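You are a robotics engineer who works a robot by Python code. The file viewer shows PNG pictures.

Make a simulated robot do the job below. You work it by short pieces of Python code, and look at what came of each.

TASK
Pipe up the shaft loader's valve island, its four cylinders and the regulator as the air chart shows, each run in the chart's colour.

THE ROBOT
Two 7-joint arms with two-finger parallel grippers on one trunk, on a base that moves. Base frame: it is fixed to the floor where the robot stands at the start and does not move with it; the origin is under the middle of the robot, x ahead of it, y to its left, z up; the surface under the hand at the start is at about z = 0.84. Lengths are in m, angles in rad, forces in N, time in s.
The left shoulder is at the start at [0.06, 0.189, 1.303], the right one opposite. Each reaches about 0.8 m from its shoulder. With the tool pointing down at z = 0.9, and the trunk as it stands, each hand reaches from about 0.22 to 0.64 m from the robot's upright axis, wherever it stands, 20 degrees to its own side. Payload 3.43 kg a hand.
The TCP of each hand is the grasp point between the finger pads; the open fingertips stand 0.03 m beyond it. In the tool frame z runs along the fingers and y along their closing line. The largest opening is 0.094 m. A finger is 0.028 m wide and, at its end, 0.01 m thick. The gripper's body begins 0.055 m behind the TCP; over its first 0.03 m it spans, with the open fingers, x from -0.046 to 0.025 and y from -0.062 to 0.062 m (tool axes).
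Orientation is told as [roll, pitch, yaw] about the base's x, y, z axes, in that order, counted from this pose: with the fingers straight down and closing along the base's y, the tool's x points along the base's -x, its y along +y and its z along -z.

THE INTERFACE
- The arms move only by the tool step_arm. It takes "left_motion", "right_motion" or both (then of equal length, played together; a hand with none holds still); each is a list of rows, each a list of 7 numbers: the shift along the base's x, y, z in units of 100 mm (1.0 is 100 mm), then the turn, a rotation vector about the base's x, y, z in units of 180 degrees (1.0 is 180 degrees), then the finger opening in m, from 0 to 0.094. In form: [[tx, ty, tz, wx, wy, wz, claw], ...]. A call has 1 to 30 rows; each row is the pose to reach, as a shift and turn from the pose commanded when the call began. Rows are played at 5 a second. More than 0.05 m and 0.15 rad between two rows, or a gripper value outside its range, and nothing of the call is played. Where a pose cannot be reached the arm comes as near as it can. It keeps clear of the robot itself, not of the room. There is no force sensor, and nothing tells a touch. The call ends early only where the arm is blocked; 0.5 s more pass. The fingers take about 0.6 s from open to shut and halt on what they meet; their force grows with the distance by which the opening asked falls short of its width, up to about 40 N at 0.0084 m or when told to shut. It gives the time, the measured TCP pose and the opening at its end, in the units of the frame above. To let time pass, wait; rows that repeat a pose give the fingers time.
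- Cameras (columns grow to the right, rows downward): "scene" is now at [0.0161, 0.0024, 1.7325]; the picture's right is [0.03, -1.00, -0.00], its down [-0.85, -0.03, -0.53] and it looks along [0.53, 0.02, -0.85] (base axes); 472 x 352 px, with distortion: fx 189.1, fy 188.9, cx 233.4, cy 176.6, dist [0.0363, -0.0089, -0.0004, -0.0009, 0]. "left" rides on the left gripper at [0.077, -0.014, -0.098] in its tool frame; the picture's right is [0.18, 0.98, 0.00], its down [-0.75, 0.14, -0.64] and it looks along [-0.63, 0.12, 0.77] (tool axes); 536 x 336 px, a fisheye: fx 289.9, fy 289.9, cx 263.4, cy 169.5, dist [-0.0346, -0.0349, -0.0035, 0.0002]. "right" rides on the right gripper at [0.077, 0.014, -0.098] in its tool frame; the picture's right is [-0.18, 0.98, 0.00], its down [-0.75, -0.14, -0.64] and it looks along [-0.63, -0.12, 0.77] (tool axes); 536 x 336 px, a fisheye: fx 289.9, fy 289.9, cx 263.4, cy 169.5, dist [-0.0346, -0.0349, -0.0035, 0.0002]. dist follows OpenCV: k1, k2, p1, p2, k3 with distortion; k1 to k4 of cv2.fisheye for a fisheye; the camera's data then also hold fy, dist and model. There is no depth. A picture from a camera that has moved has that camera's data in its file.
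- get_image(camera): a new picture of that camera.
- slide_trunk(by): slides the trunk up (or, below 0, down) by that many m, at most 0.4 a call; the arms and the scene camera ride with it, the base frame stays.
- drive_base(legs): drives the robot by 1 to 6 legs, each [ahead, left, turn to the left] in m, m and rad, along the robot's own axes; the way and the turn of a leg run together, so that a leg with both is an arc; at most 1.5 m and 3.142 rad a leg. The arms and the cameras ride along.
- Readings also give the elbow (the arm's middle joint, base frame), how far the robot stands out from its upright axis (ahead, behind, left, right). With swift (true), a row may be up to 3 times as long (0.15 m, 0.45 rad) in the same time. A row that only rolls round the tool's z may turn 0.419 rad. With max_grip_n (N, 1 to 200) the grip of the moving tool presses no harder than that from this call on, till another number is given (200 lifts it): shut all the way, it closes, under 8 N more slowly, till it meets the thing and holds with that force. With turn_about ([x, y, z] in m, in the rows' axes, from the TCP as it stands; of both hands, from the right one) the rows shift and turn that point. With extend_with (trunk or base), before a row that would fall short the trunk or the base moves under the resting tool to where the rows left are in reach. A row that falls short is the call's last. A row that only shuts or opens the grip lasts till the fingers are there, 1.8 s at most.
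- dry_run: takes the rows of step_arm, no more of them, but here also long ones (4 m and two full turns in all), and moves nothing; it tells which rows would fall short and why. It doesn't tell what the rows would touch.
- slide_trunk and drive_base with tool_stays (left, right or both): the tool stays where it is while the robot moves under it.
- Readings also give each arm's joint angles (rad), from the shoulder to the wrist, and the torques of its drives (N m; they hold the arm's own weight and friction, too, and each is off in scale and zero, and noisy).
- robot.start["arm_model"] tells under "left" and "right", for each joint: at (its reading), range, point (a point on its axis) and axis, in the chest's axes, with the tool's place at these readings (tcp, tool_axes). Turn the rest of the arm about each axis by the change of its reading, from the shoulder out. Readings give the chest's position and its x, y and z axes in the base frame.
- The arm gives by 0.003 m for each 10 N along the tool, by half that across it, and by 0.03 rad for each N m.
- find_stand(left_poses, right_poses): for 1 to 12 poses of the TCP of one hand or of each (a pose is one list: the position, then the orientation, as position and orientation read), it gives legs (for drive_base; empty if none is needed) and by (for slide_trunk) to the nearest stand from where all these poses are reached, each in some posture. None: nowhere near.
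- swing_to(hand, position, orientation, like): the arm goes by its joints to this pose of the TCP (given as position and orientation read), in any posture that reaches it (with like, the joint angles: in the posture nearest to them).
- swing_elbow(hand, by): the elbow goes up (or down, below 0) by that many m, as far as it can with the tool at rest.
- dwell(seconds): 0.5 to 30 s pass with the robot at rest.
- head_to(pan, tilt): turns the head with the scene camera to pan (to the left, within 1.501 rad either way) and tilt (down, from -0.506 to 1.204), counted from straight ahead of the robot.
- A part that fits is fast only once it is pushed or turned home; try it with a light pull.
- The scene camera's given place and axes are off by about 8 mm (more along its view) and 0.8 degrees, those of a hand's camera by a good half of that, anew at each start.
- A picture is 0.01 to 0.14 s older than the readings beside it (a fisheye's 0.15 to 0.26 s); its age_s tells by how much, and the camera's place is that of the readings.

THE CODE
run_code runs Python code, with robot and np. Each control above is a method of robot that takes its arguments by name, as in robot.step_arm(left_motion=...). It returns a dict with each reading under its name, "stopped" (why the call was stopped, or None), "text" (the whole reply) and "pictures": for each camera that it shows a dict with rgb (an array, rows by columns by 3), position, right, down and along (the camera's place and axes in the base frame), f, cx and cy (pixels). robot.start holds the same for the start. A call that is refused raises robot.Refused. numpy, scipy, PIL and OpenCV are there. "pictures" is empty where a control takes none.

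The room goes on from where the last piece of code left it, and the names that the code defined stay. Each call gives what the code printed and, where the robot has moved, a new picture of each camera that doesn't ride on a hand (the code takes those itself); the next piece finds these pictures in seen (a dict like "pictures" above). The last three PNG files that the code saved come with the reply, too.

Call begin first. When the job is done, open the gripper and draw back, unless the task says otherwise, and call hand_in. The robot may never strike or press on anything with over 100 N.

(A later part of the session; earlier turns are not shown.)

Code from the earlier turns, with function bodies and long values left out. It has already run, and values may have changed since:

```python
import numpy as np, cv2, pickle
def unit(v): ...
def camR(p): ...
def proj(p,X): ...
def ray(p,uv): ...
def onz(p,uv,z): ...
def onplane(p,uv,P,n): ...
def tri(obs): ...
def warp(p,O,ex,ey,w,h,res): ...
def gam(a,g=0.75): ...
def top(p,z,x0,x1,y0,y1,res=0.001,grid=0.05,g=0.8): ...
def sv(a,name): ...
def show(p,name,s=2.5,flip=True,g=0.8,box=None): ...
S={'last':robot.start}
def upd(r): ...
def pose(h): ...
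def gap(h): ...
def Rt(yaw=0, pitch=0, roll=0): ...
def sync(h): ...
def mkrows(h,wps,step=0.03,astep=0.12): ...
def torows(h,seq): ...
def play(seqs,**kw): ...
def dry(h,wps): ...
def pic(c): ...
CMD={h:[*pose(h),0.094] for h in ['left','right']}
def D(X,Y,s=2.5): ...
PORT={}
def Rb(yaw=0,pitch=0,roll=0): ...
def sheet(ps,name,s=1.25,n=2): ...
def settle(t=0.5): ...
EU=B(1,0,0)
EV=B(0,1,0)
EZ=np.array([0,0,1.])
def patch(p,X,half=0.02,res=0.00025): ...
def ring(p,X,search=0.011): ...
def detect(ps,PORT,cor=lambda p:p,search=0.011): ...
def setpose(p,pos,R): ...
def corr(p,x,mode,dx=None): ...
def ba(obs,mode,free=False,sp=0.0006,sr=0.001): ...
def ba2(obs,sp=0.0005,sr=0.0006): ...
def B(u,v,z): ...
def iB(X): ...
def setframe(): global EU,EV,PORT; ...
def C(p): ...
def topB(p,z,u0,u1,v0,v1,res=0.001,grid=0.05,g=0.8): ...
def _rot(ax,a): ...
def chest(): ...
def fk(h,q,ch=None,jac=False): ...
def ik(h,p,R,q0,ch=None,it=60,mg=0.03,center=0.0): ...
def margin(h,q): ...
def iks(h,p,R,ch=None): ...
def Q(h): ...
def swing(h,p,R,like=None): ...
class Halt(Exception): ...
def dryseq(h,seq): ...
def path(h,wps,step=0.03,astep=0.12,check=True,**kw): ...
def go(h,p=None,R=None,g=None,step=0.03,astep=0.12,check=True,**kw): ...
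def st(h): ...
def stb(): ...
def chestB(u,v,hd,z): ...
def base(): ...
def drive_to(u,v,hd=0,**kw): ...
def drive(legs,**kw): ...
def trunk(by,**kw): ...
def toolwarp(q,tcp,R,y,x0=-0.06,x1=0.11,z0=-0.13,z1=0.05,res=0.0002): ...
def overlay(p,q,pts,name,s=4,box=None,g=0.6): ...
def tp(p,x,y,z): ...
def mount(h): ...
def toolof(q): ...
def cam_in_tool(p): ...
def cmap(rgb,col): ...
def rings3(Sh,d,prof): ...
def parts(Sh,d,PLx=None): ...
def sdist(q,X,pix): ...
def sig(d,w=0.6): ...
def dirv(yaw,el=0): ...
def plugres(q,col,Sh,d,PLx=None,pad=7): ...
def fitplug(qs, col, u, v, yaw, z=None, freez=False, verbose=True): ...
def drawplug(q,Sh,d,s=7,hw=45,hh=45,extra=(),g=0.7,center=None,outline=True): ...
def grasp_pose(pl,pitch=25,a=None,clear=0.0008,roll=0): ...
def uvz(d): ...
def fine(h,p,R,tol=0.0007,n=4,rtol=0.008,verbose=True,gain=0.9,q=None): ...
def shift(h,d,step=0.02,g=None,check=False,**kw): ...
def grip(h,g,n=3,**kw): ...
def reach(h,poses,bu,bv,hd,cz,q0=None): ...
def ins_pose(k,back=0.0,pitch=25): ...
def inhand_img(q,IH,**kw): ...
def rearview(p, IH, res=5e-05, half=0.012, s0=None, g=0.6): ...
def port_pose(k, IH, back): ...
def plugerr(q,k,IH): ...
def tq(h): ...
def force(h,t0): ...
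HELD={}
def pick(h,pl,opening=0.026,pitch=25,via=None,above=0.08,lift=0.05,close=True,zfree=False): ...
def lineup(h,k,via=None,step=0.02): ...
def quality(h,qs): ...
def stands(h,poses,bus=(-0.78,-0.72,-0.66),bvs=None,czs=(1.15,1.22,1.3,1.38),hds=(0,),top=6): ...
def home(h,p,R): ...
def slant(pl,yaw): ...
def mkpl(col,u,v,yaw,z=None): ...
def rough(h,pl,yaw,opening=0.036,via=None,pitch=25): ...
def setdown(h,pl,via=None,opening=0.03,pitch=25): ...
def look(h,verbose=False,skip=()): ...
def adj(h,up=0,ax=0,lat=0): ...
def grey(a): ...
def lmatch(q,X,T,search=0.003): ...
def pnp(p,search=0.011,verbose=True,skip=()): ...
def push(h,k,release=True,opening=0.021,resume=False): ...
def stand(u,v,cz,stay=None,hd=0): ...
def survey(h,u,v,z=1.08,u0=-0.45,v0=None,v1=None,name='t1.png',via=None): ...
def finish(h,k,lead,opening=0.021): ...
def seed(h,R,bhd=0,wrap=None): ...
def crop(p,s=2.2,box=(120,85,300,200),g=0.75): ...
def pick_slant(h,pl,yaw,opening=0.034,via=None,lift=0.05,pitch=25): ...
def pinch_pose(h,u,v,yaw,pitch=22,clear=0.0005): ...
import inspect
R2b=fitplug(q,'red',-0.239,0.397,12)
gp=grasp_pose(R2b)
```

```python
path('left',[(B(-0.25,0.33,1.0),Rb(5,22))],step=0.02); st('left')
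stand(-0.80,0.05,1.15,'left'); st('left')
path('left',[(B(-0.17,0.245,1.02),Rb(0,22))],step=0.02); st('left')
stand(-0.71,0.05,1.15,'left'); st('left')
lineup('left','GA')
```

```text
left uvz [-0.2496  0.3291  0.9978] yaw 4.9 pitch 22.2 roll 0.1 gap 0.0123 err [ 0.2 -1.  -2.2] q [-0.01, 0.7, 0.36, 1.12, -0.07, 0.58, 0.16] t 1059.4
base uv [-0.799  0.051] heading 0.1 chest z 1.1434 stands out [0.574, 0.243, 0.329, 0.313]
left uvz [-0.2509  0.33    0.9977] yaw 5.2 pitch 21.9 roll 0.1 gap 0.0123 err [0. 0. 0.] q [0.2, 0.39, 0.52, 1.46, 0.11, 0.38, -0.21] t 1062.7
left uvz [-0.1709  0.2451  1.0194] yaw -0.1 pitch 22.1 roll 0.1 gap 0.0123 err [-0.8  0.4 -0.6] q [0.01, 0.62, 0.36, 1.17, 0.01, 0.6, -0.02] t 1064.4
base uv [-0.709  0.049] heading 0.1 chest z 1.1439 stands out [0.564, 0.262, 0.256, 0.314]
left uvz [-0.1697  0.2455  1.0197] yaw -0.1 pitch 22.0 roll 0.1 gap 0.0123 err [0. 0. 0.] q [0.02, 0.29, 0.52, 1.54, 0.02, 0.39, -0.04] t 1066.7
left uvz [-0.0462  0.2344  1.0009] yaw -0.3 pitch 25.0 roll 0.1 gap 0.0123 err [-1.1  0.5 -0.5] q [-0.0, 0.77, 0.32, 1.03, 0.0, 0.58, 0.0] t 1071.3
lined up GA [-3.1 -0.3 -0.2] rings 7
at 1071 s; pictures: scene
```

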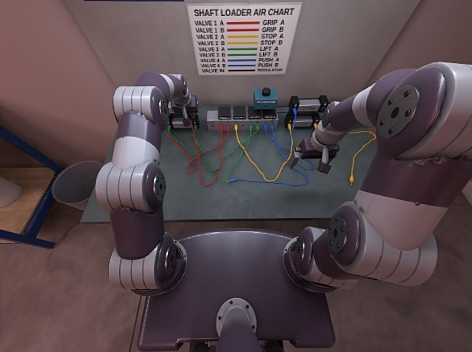

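```python
push('left','GA')
```

```text
cmd -14.1 shoulder [-14.2   0.4   0.5] F [-0.7  0.1  0.4] gap 0.0123 marks 7
  cmd -11.1 shoulder [-11.4  -0.1   0.1] F [ 1.4  0.7 -0.3] gap 0.0123 marks 7
  cmd -7.1 shoulder [-8.3 -0.1  0.1] F [2.6 1.8 0.6] gap 0.0123 marks 6
  cmd -2.1 shoulder [-5.4 -0.1  0.2] F [ 7.3 -0.2  0.1] gap 0.0123 marks 6
  cmd 0.9 shoulder [-4.3 -0.2  0.2] F [11.1 -0.2 -0.1] gap 0.0123 marks 6
  cmd 3.9 shoulder [-0.  -0.2  0.2] F [ 9.5 -0.3 -0.9] gap 0.0123 marks 6
  cmd 6.4 shoulder [0.1 0.  0.3] F [14.  -0.3 -0.6] gap 0.0123 marks 6
  cmd -1.9 shoulder [-0.1 -0.1  0.1] F [-6.3 -0.2  2.4] gap 0.0123 marks 6
  light pull: moved -0.1 mm
at 1084 s; pictures: scene, push.png
```

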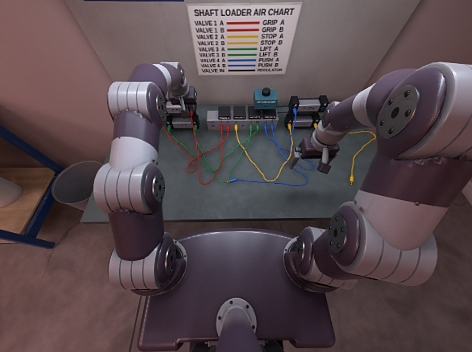

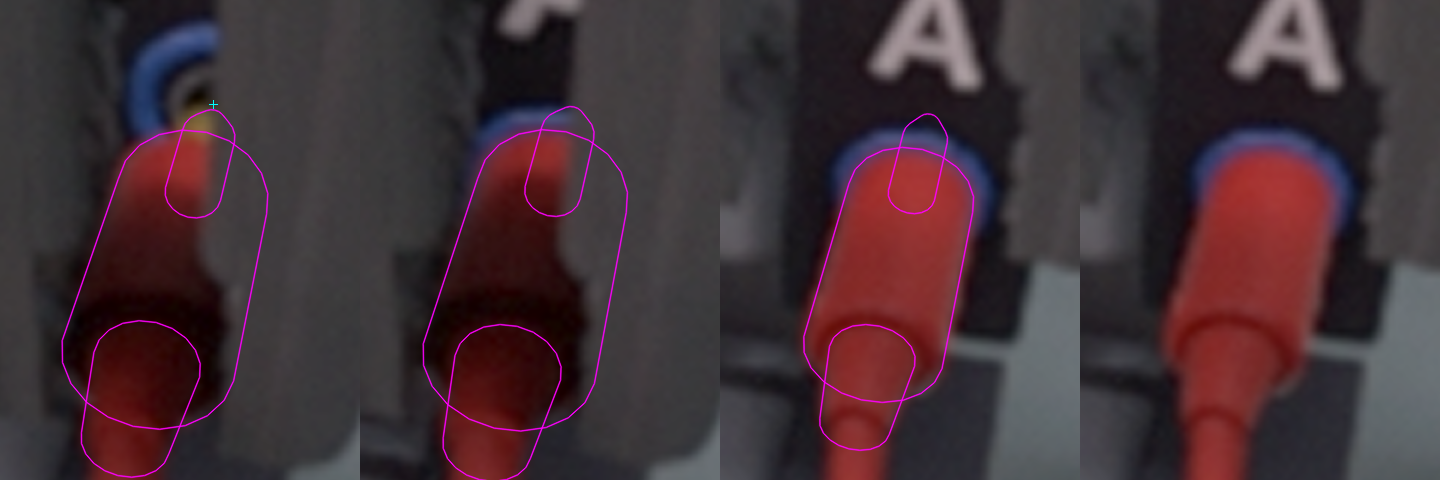

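```python
st('left')
path('left',[(B(-0.10,0.235,1.08),Rb(0,25),0.05),(B(-0.33,0.33,1.06),Rb(0,12),0.094)]); 
trunk(0.11,tool_stays='both'); stb()
path('right',[(B(-0.30,-0.02,1.03),Rb(0,0),0.094)]); settle()
q=look('right'); show(q,'a.png'); st('right')
sv(topB(q,0.847,-0.36,-0.1,-0.2,0.2,0.0003),'t1.png')
```

```text
left uvz [-0.0432  0.233   1.0377] yaw -0.3 pitch 25.0 roll 0.1 gap 0.0206 err [-0.6 -1.   1.5] q [-0.0, 0.74, 0.28, 1.01, -0.0, 0.67, 0.0] t 1084.3
base uv [-0.709  0.049] heading 0.1 chest z 1.2473 stands out [0.412, 0.262, 0.344, 0.313]
right uvz [-0.2984 -0.0217  1.0298] yaw 0.0 pitch 0.1 roll -0.0 gap 0.0935 err [ 1.  -2.  -0.2] q [-0.33, 0.47, 0.43, 1.79, -0.0, 0.46, 0.34] t 1092.5
at 1093 s; pictures: scene, a.png, t1.png
```

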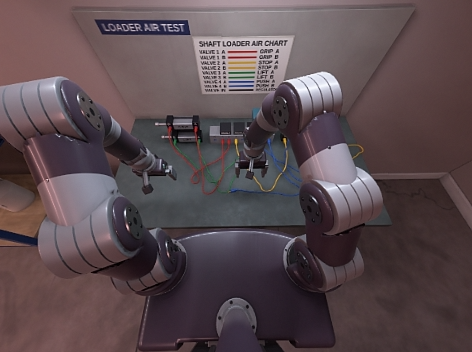

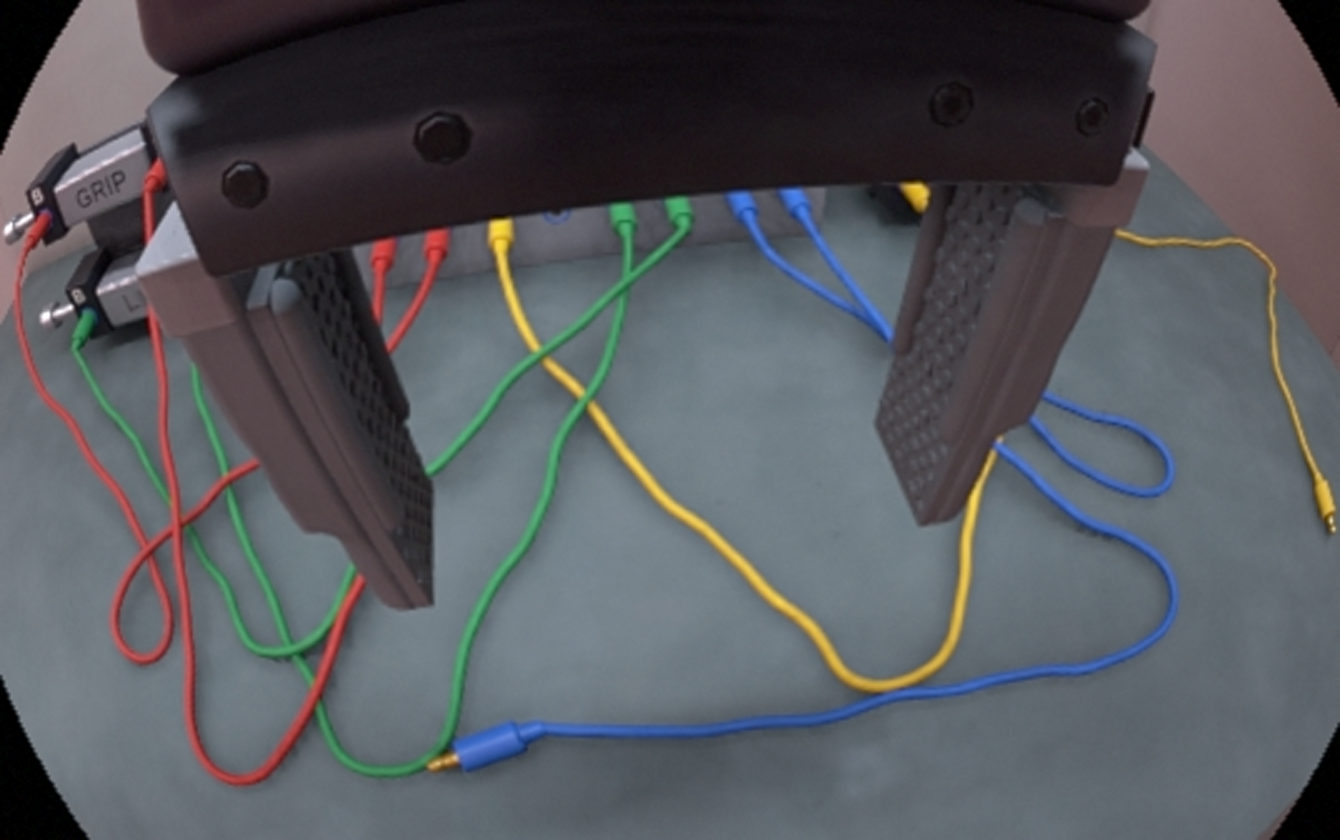

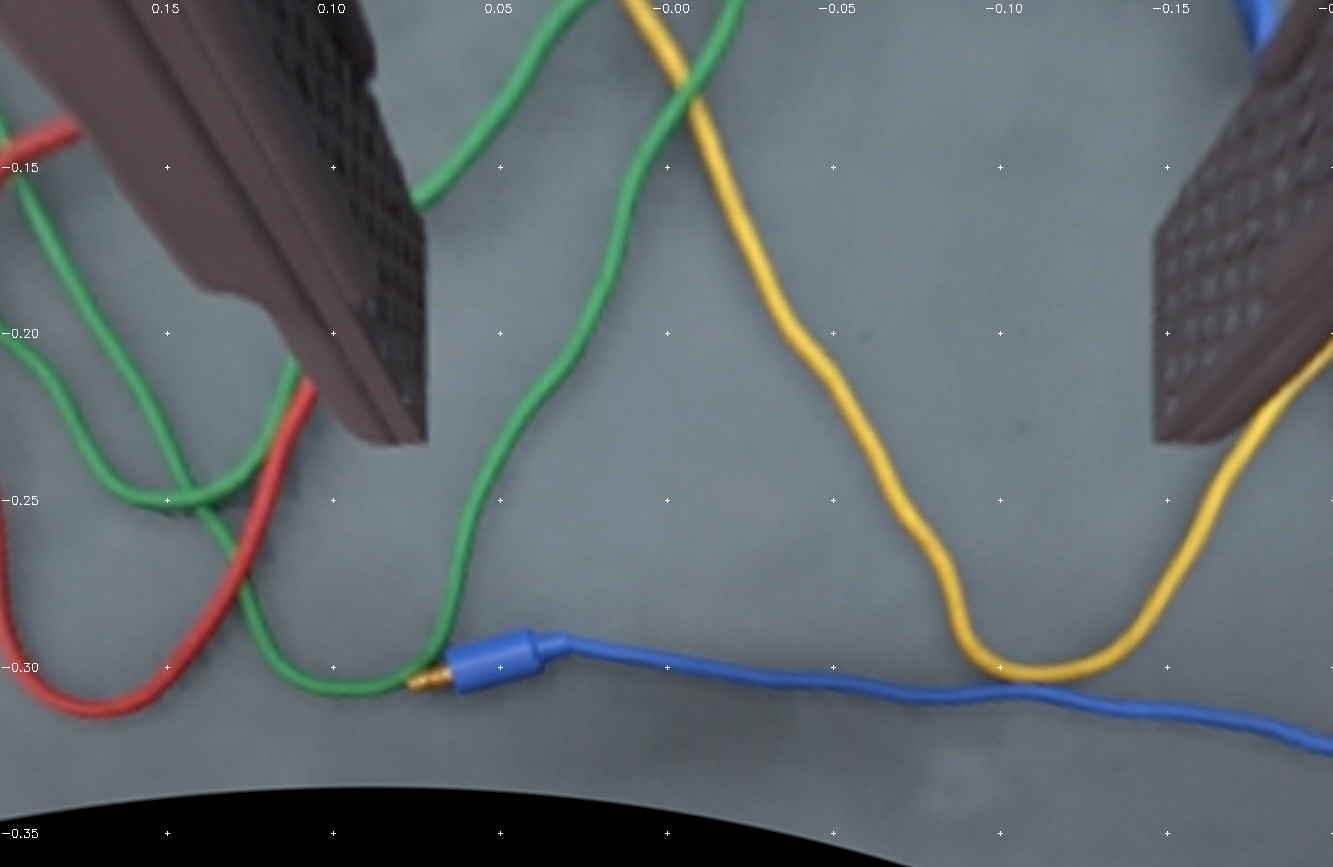

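```python
B2b=fitplug(q,'blue',-0.302,0.065,105); sv(drawplug(q,B2b['Sh'],B2b['d'],s=5,hw=70,hh=50),'b.png')
gp=grasp_pose(B2b); print(S.get('wrap'))
o=stands('right',[gp,(gp[0]+EZ*0.08,gp[1])],bus=(-0.78,-0.72,-0.66),bvs=(-0.15,-0.05,0.05,0.15,0.25),czs=(1.2,1.25,1.3),top=8)
```

```text
blue plug u -0.3016 v 0.0643 yaw 104.9 z 0.8470 el -0.0 rms 0.092
0
m 0.41 u -0.66 v -0.15 hd 0 cz 1.20 [[-0.73, 0.92, 0.51, 1.25, 1.01, 0.46, -2.02], [-0.73, 0.74, 0.43, 1.41, 0.86, 0.52, -1.85]]
m 0.41 u -0.66 v -0.05 hd 0 cz 1.20 [[-0.53, 0.71, 0.74, 1.38, 1.17, 0.46, -2.4], [-0.53, 0.54, 0.58, 1.6, 1.0, 0.51, -2.21]]
m 0.40 u -0.66 v 0.05 hd 0 cz 1.20 [[-0.27, 0.54, 0.96, 1.4, 1.1, 0.49, -2.6], [-0.27, 0.42, 0.69, 1.71, 0.98, 0.53, -2.46]]
m 0.40 u -0.66 v -0.05 hd 0 cz 1.25 [[-0.53, 0.83, 0.83, 1.2, 1.23, 0.45, -2.47], [-0.53, 0.64, 0.69, 1.47, 1.11, 0.47, -2.34]]
m 0.40 u -0.72 v -0.05 hd 0 cz 1.25 [[-0.46, 1.05, 0.52, 1.17, 0.98, 0.52, -2.26], [-0.46, 0.84, 0.47, 1.36, 0.89, 0.56, -2.15]]
m 0.39 u -0.66 v -0.15 hd 0 cz 1.25 [[-0.73, 1.06, 0.53, 1.13, 1.08, 0.44, -2.1], [-0.73, 0.85, 0.48, 1.32, 0.96, 0.48, -1.97]]
m 0.38 u -0.72 v 0.05 hd 0 cz 1.25 [[-0.23, 0.93, 0.67, 1.24, 0.98, 0.54, -2.51], [-0.23, 0.73, 0.57, 1.47, 0.89, 0.58, -2.4]]
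m 0.37 u -0.72 v 0.05 hd 0 cz 1.30 [[-0.23, 1.09, 0.68, 1.08, 1.0, 0.53, -2.53], [-0.23, 0.85, 0.64, 1.33, 0.95, 0.55, -2.47]]
at 1093 s; pictures: b.png
```

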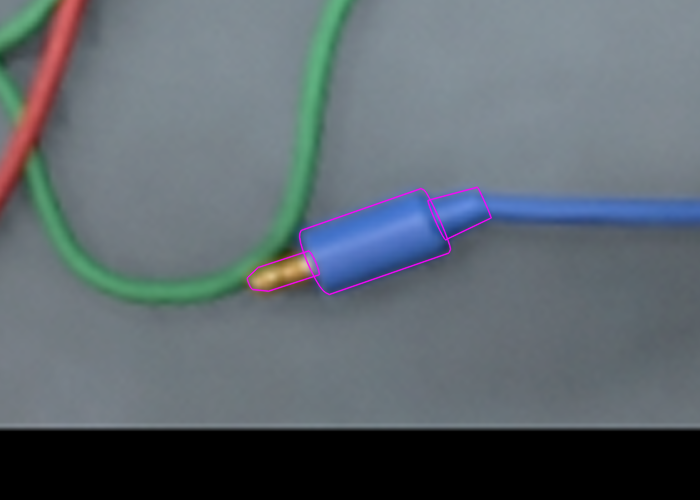

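```python
path('left',[(B(-0.35,0.42,1.10),Rb(0,8))])
stand(-0.71,-0.05,1.25); stb()
q=pick('right',B2b,opening=0.025,via=[(B(-0.30,-0.02,1.0),Rb(60,10),0.025)]); st('right')
```

```text
base uv [-0.71  -0.054] heading -0.4 chest z 1.2475 stands out [0.46, 0.262, 0.433, 0.273]
base uv [-0.71  -0.054] heading -0.4 chest z 1.2475 stands out [0.46, 0.262, 0.433, 0.273]
blue plug u -0.3015 v 0.0620 yaw 104.5 z 0.8470 el 0.0 rms 0.086
blue plug u -0.3017 v 0.0630 yaw 104.6 z 0.8470 el 0.0 rms 0.094
blue plug u -0.3015 v 0.0624 yaw 104.2 z 0.8470 el 0.0 rms 0.102
in tool before closing [-12.9   0.1  36. ] [-0.906 -0.008  0.423]
gap 0.0125
gap 0.0125
right uvz [-0.2942  0.0365  0.9237] yaw 104.6 pitch 24.9 roll 0.1 gap 0.0125 err [-0.5  0.9 -0. ] q [-0.48, 0.73, 0.85, 1.06, 0.86, 0.58, -2.1] t 1107.9
at 1108 s; pictures: scene, pick.png
```

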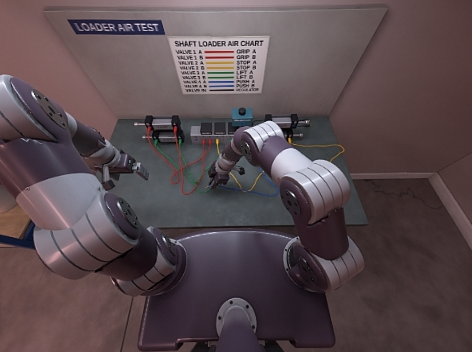

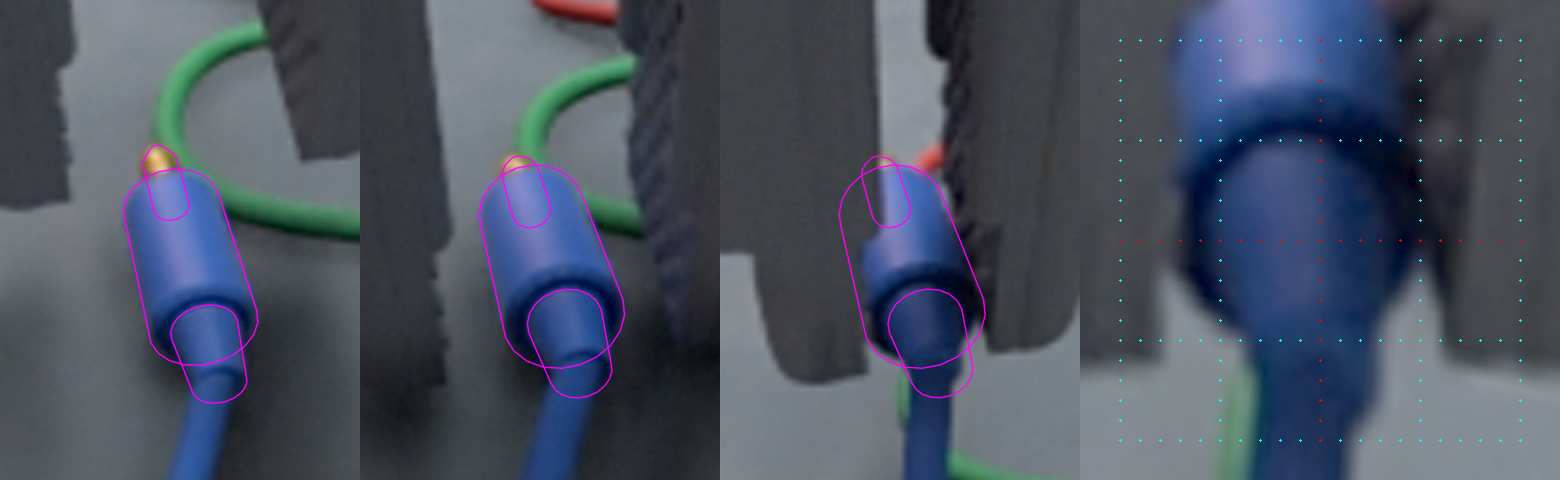

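```python
path('right',[(B(-0.29,-0.04,0.99),Rb(70,14)),(B(-0.26,-0.18,1.02),Rb(25,10)),(B(-0.18,-0.33,1.03),Rb(0,12))],step=0.02); st('right')
stand(-0.71,-0.17,1.17,'right'); st('right'); st('left')
lineup('right','PB',via=[(B(-0.14,-0.36,1.02),Rb(0,20))])
q=look('right'); show(q,'a.png')
```

```text
right uvz [-0.1812 -0.3276  1.0314] yaw 0.0 pitch 12.0 roll 0.0 gap 0.0125 err [-0.5  2.7  1.4] q [0.2, 0.66, 0.33, 1.53, 0.1, 0.41, -0.29] t 1113.6
base uv [-0.711 -0.166] heading 0.4 chest z 1.2488 stands out [0.56, 0.263, 0.435, 0.265]
right uvz [-0.1808 -0.3246  1.0316] yaw 0.0 pitch 12.0 roll -0.1 gap 0.0125 err [0. 0. 0.] q [-0.06, 0.48, 0.3, 1.58, -0.03, 0.57, 0.09] t 1118.3
left uvz [-0.351   0.2083  1.1022] yaw 0.5 pitch 7.8 roll 0.2 gap 0.0942 err [0. 0. 0.] q [0.59, -0.0, 0.46, 1.83, 0.11, 0.74, -0.66] t 1118.3
right uvz [-0.0445 -0.3648  1.0013] yaw 0.2 pitch 25.0 roll -0.2 gap 0.0125 err [ 1.2  0.4 -1.7] q [0.03, 0.86, 0.2, 1.14, 0.01, 0.5, -0.03] t 1123.8
lined up PB [-3.6 -0.2 -0.2] rings 2
at 1124 s; pictures: scene, a.png
```

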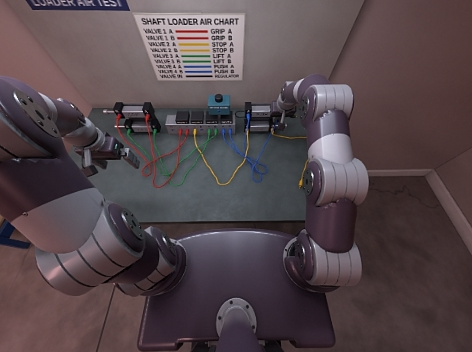

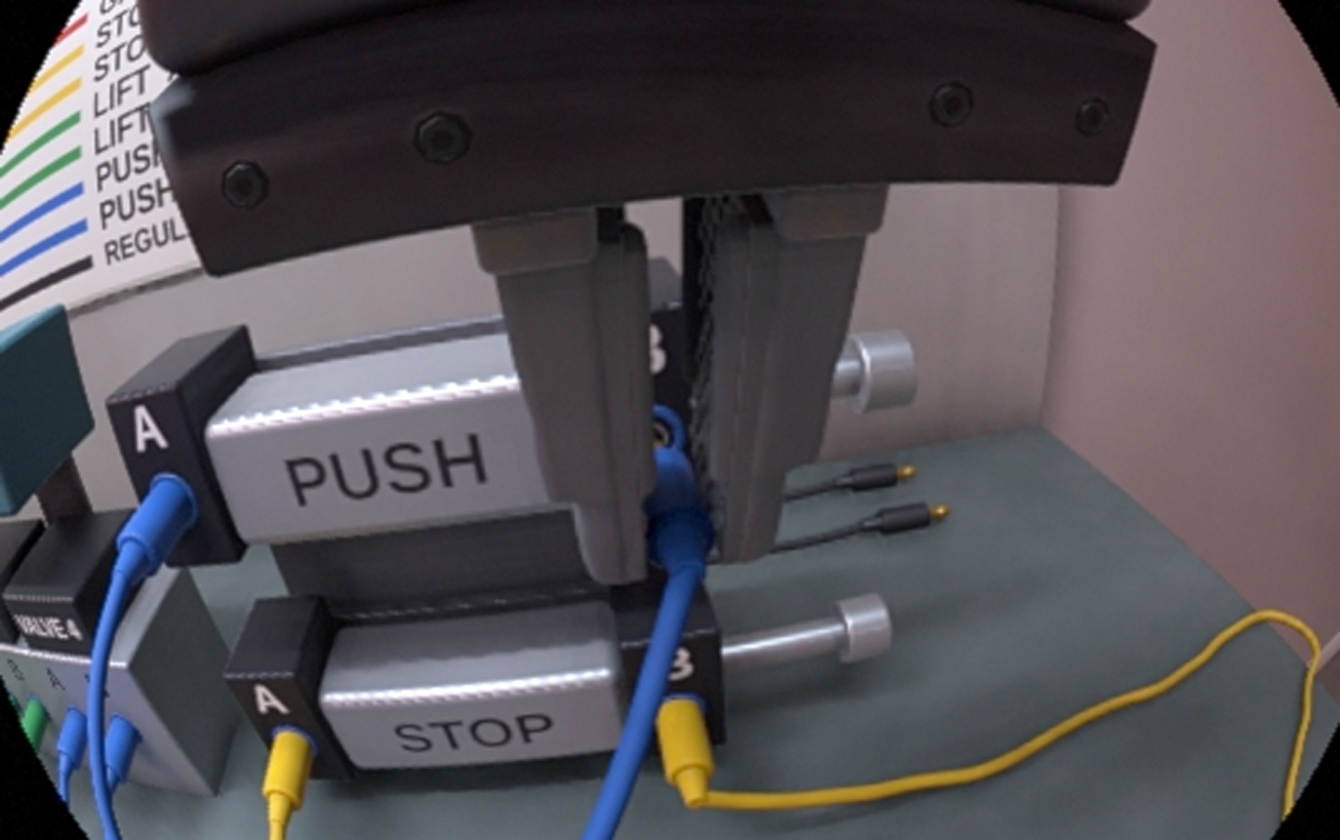

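```python
q=look('right',True); IH=HELD['right']
Sh=q['T']+q['TR']@IH['Sh']; d=q['TR']@IH['d']; print(iB(Sh)*1000-iB(PORT['PB'])*1000)
sv(np.hstack([drawplug(q,Sh,d,s=8,hw=35,hh=50),drawplug(q,PORT['PB'],EU,s=8,hw=35,hh=50),drawplug(q,PORT['PA'],EU,s=8,hw=35,hh=50)]),'b.png')
print([k for k in q.keys()])
```

```text
pnp ['lSA', 'lPA'] res 0.01 d uvz mm [-0.  -0.1 -0.4] rot mrad [-0.   0.1 -0. ]
[-17.55990848  -0.21637943  -0.19707946]
['position', 'right', 'down', 'along', 'f', 'cx', 'cy', 'fy', 'dist', 'model', 'age_s', 'rgb', 'tcp', 'R', 'gap', 'cam', 'base', 'id', 'nring', 'raw', 'T', 'TR']
at 1124 s; pictures: b.png
```

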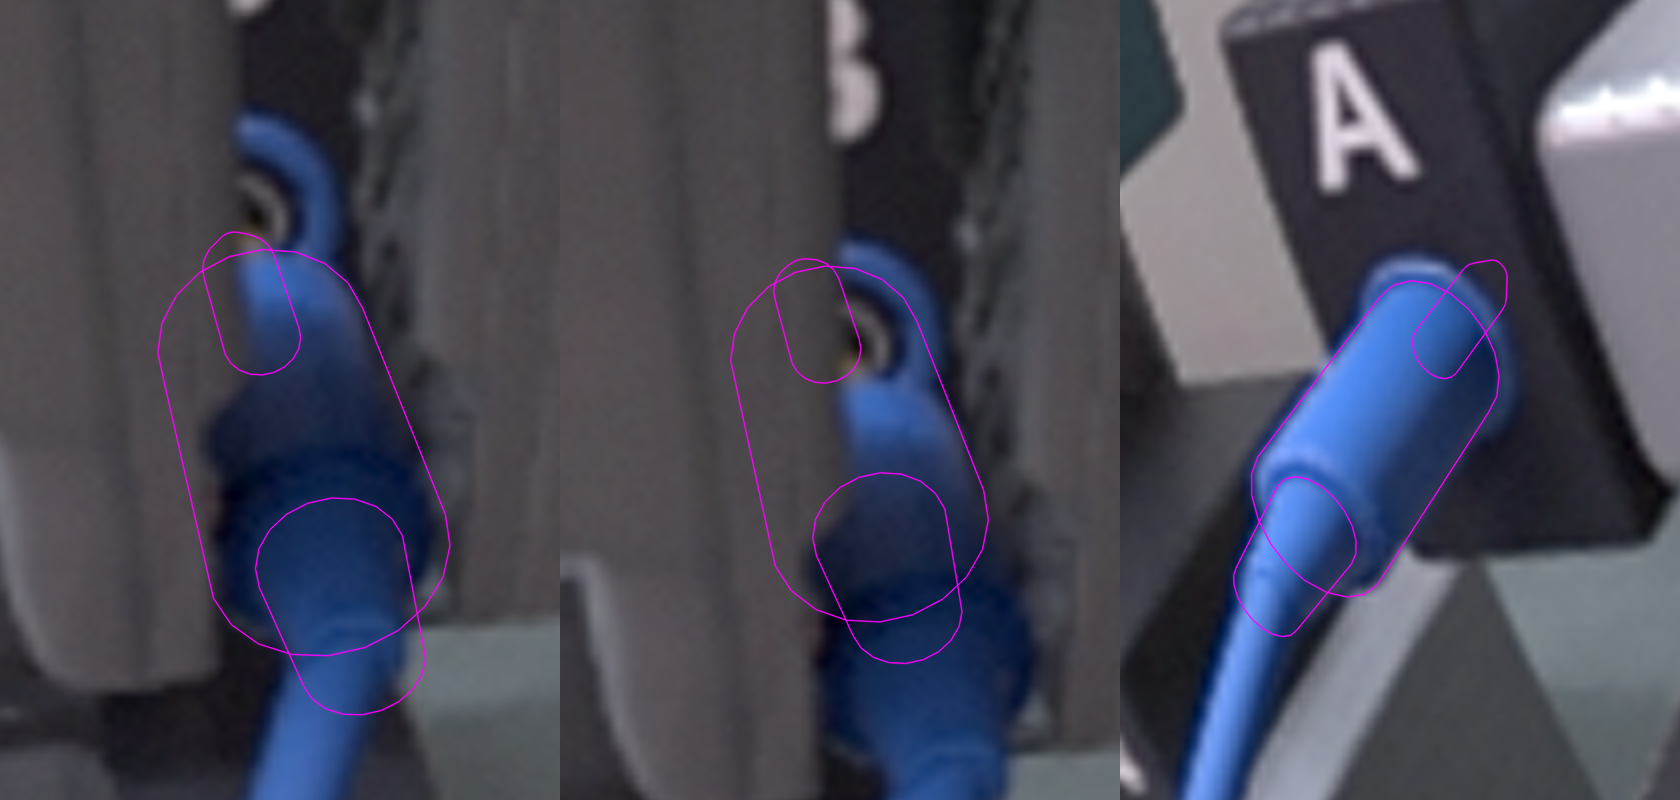

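```python
PB0=PORT['PB'].copy(); PORT['PB']=PB0-EV*0.0012
go('right',CMD['right'][0]-EV*0.001,None); settle()
push('right','PB')
```

```text
cmd -15.5 shoulder [-15.6  -0.1  -0.2] F [ 0.3  0.  -0. ] gap 0.0125 marks 2
  cmd -12.5 shoulder [-12.8  -0.1   0.4] F [ 0.8 -0.8 -0.1] gap 0.0125 marks 2
  cmd -8.5 shoulder [-10.4   0.8   0.5] F [ 3.5 -2.  -0.2] gap 0.0125 marks 2
  cmd -4.5 shoulder [-6.2  0.9  0.7] F [ 6.4 -1.3 -0. ] gap 0.0125 marks 2
  cmd -1.5 shoulder [-5.3  0.9  0.6] F [ 9.1 -1.1 -0.3] gap 0.0125 marks 2
  cmd 1.5 shoulder [-4.3  0.8  0.7] F [12.8 -1.2 -0.8] gap 0.0125 marks 2
  cmd 4.5 shoulder [-0.5  0.9  0.6] F [11.3 -1.3  0.3] gap 0.0125 marks 2
  cmd 7.0 shoulder [-0.3  0.9  0.3] F [17.3 -1.4 -1.3] gap 0.0125 marks 2
  cmd -2.3 shoulder [-0.7  0.9  0.2] F [-4.1 -1.5 -0.4] gap 0.0125 marks 2
  light pull: moved -0.3 mm
at 1139 s; pictures: scene, push.png
```

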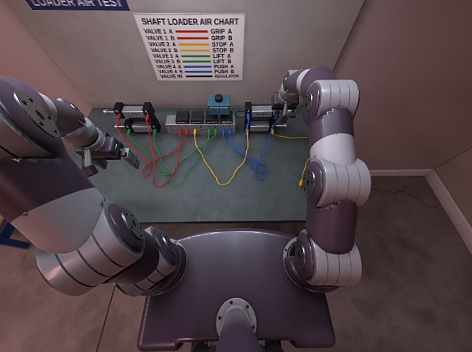

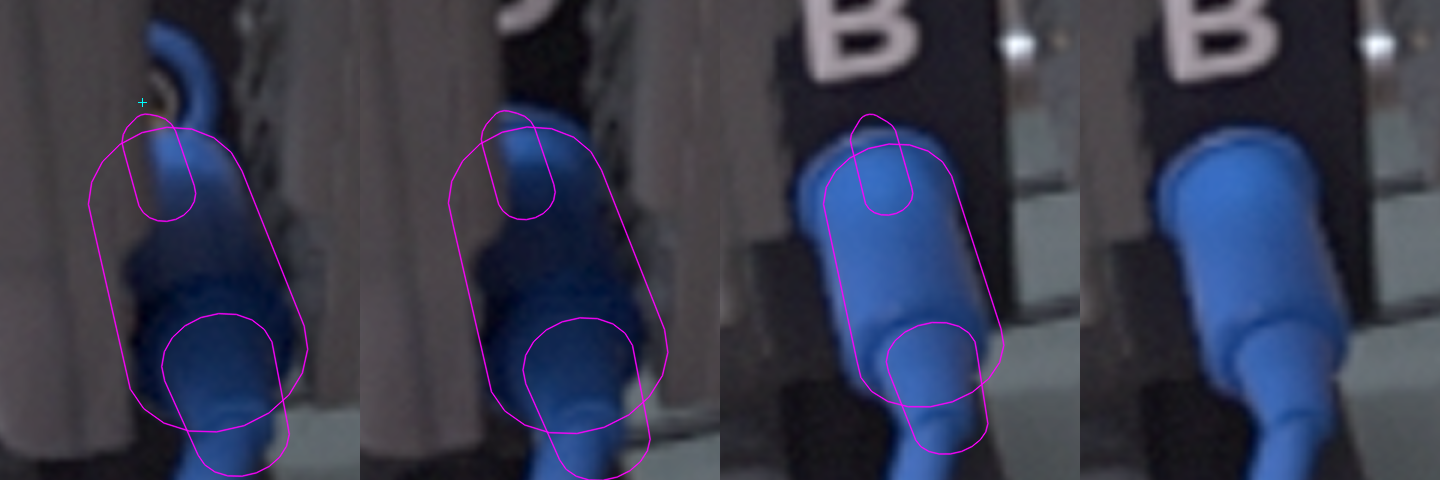

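```python
PORT['PB']=PB0
path('right',[(B(-0.10,-0.37,1.07),Rb(0,25),0.05),(B(-0.2,-0.42,1.06),Rb(0,15),0.094)])
trunk(0.1,tool_stays='both')
path('right',[(B(-0.30,-0.46,1.05),Rb(0,0),0.094)]); settle()
q=look('right'); show(q,'a.png'); st('right'); stb()
sv(topB(q,0.847,-0.38,0.05,-0.68,-0.2,0.0004),'t1.png')
```

```text
right uvz [-0.301  -0.461   1.0497] yaw 0.1 pitch 0.1 roll 0.2 gap 0.0941 err [-1.2 -0.6 -0.3] q [0.31, 0.46, 0.42, 1.83, 0.01, 0.44, -0.31] t 1144.7
base uv [-0.711 -0.165] heading 0.4 chest z 1.2681 stands out [0.456, 0.263, 0.434, 0.359]
at 1145 s; pictures: scene, a.png, t1.png
```

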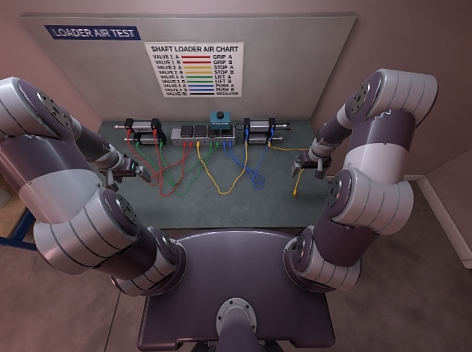

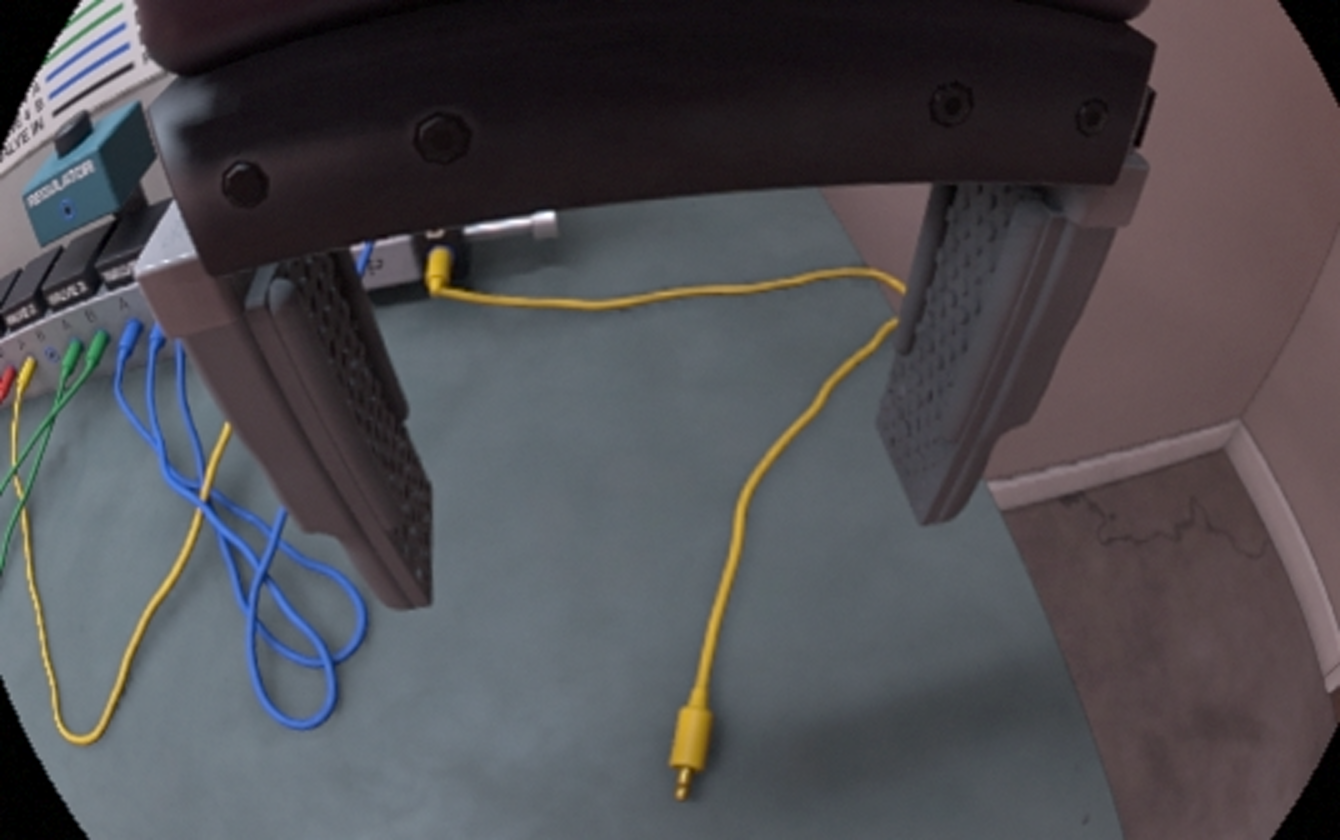

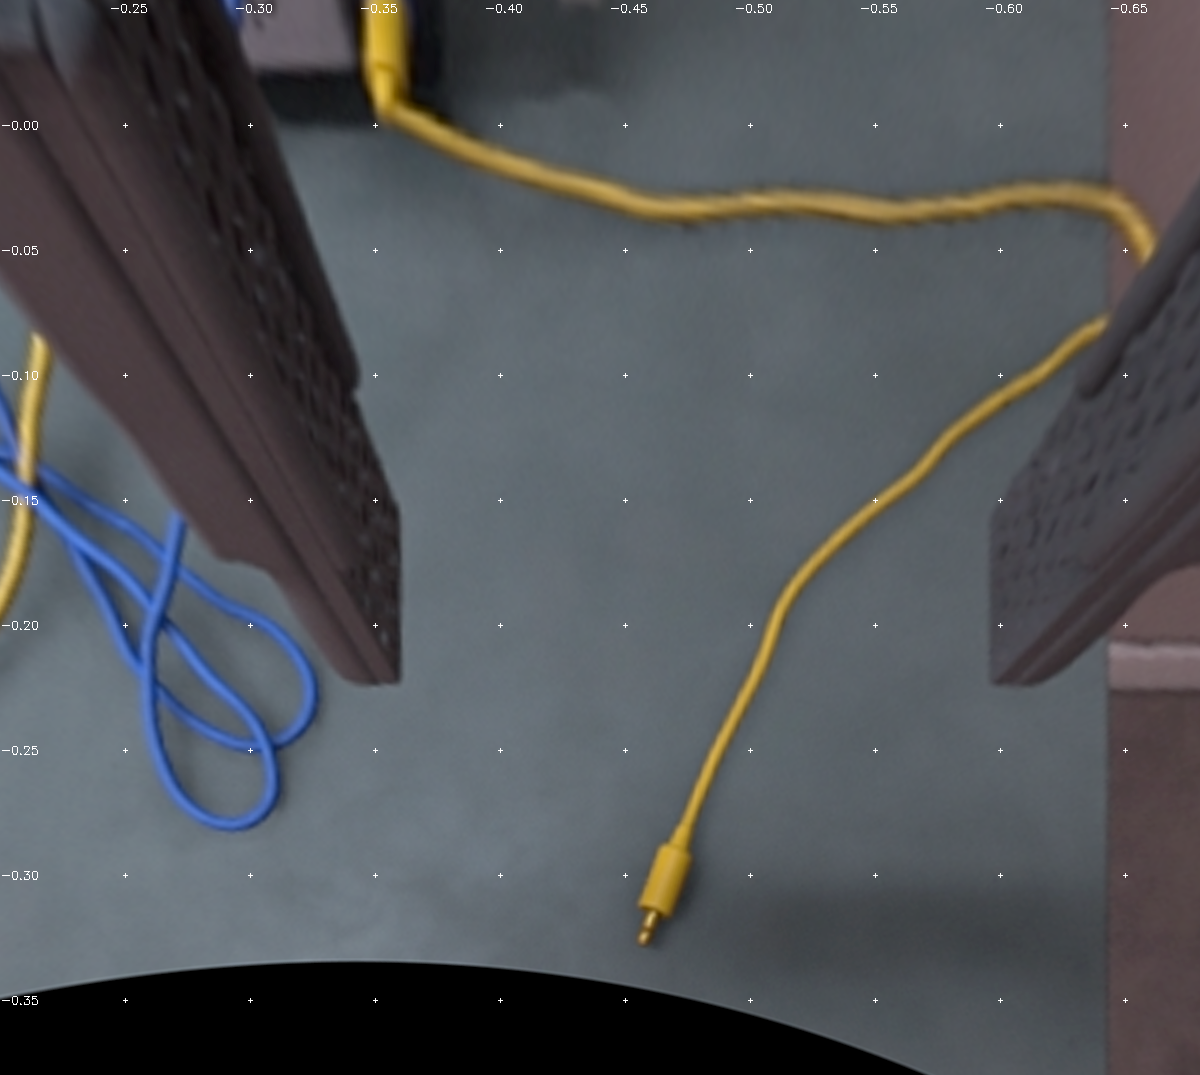

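```python
Y2b=fitplug(q,'yellow',-0.314,-0.461,160)
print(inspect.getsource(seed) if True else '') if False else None
for w in (0,1):
    S['wrap']=w
    for yw in (160,145):
        gp=grasp_pose(slant(Y2b,yw)); print('wrap',w,'yaw',yw)
        o=stands('right',[gp,(gp[0]+EZ*0.07,gp[1])],bus=(-0.80,-0.75),bvs=(-0.45,-0.6,-0.75),czs=(1.25,1.32),hds=(0,25,50),top=3)
S['wrap']=0
```

```text
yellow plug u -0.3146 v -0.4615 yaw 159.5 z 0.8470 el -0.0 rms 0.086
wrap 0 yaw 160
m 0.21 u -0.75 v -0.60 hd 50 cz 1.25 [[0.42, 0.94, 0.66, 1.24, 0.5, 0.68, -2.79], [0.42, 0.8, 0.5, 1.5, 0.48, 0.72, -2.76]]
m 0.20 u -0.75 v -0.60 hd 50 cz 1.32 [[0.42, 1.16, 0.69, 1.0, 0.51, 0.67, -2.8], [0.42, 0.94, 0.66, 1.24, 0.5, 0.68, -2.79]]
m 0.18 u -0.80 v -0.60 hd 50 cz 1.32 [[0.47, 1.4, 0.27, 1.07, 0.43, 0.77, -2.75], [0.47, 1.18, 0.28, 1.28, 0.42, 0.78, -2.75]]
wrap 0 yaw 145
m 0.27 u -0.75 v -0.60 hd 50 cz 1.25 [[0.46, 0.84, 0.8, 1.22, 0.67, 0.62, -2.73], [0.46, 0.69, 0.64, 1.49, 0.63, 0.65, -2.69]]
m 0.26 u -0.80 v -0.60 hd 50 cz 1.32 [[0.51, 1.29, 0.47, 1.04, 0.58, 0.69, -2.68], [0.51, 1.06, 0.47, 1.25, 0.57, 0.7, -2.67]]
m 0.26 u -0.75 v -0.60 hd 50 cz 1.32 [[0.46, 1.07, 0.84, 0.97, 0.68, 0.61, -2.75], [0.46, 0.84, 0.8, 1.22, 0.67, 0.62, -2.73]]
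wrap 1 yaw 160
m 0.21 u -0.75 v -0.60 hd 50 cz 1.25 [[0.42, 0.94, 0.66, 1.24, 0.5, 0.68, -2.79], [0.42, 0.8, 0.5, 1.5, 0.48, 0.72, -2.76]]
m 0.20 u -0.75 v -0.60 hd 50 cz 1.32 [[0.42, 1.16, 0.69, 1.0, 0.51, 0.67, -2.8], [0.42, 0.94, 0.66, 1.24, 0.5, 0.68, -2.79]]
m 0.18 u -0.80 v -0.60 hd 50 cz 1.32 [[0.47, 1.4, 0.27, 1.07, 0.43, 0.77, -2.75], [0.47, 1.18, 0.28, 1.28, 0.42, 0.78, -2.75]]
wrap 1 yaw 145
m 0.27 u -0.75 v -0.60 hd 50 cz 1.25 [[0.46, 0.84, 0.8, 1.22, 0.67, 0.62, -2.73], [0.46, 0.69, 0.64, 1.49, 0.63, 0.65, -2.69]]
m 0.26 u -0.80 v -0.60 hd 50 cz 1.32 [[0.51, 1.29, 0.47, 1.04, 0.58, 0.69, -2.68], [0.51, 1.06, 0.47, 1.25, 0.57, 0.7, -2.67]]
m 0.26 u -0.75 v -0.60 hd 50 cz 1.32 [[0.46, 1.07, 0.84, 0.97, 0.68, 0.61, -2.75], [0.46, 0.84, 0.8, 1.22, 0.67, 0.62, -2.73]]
at 1145 s; pictures: none, as the robot has not moved
```

```python
pp=pinch_pose('right',-0.215,-0.502,-22,pitch=10)
path('right',[(pp[0]+EZ*0.08,pp[1],0.022),(pp[0]+EZ*0.02,pp[1],0.022)]); settle()
q=look('right'); show(q,'a.png'); st('right')
sv(topB(q,0.843,-0.29,-0.13,-0.58,-0.42,0.0002),'t1.png')
```

```text
right uvz [-0.2071 -0.508   0.8921] yaw -21.6 pitch 10.2 roll -0.2 gap 0.0221 err [-0.3 -2.  -0.4] q [0.34, 1.03, 0.42, 1.31, -0.05, 0.2, 0.1] t 1147.0
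at 1147 s; pictures: scene, a.png, t1.png
```

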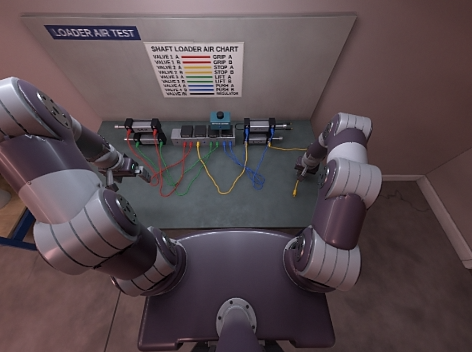

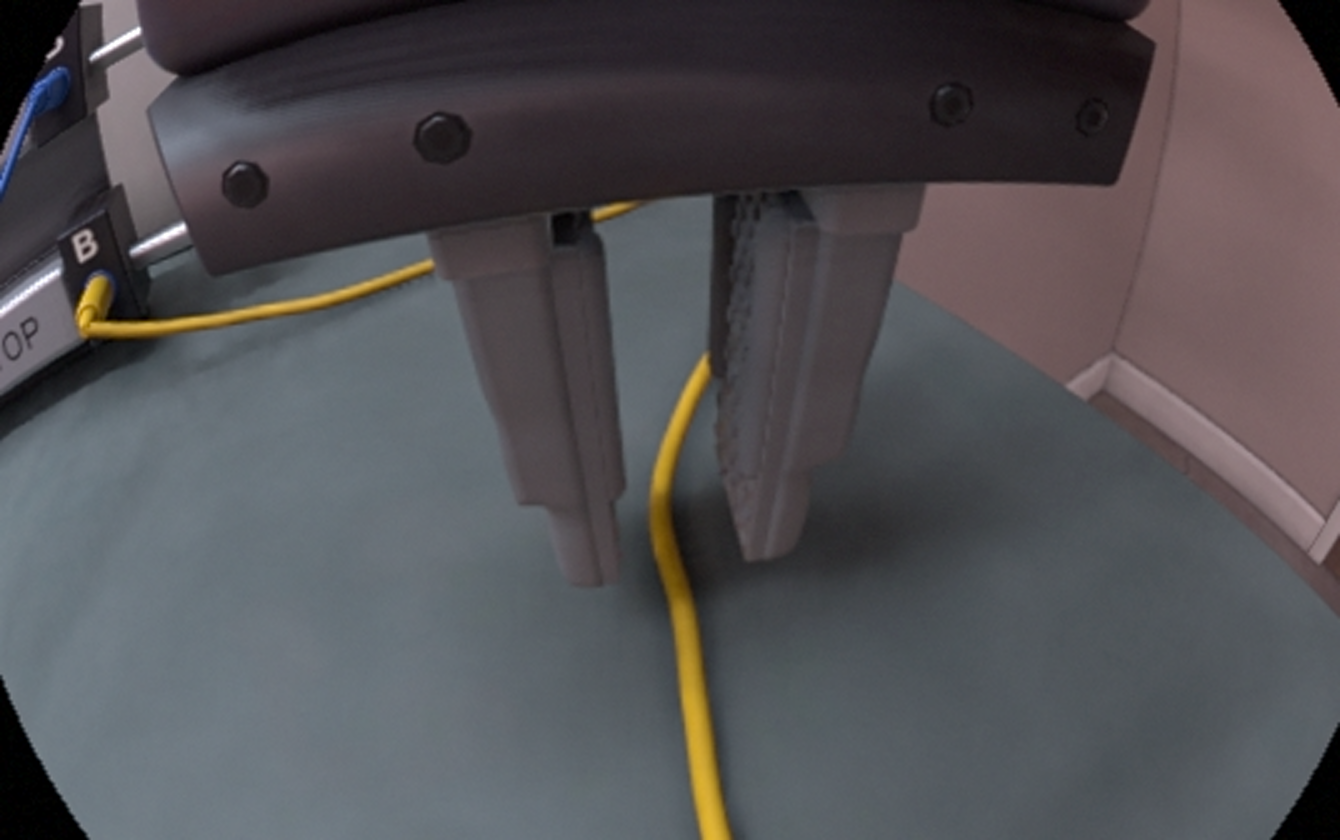

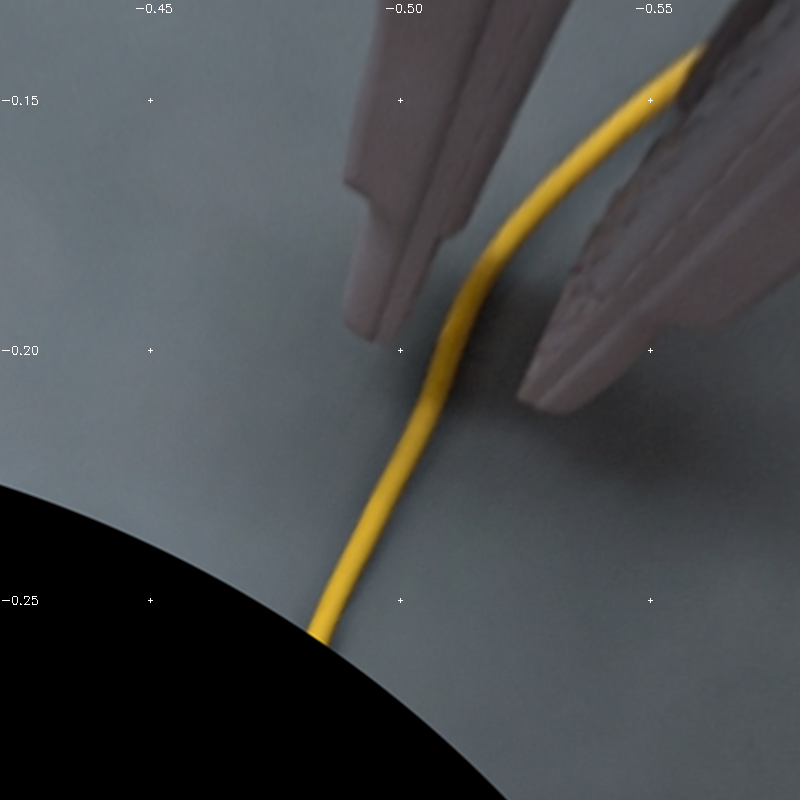

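```python
go('right',pp[0]+EZ*0.0005,pp[1],step=0.01); settle()
print('gap',grip('right',0.002,4)); settle()
a=pinch_pose('right',-0.345,-0.36,-100,pitch=0); b_=pinch_pose('right',-0.36,-0.46,-100,pitch=5)
path('right',[(pp[0]+EZ*0.13+EU*-0.03,Rb(-30,0)),(a[0]+EZ*0.135,a[1]),(a[0]+EZ*0.11,a[1])],step=0.015); robot.dwell(seconds=1.5)
q=look('right'); show(q,'b.png'); st('right')
```

```text
gap 0.0046
right uvz [-0.3474 -0.3741  0.982 ] yaw -100.0 pitch -0.1 roll -0.1 gap 0.0046 err [ 0.6 -0.7  1.5] q [0.07, 0.48, 0.61, 1.92, 0.01, 0.12, 1.67] t 1154.9
at 1157 s; pictures: scene, b.png
```

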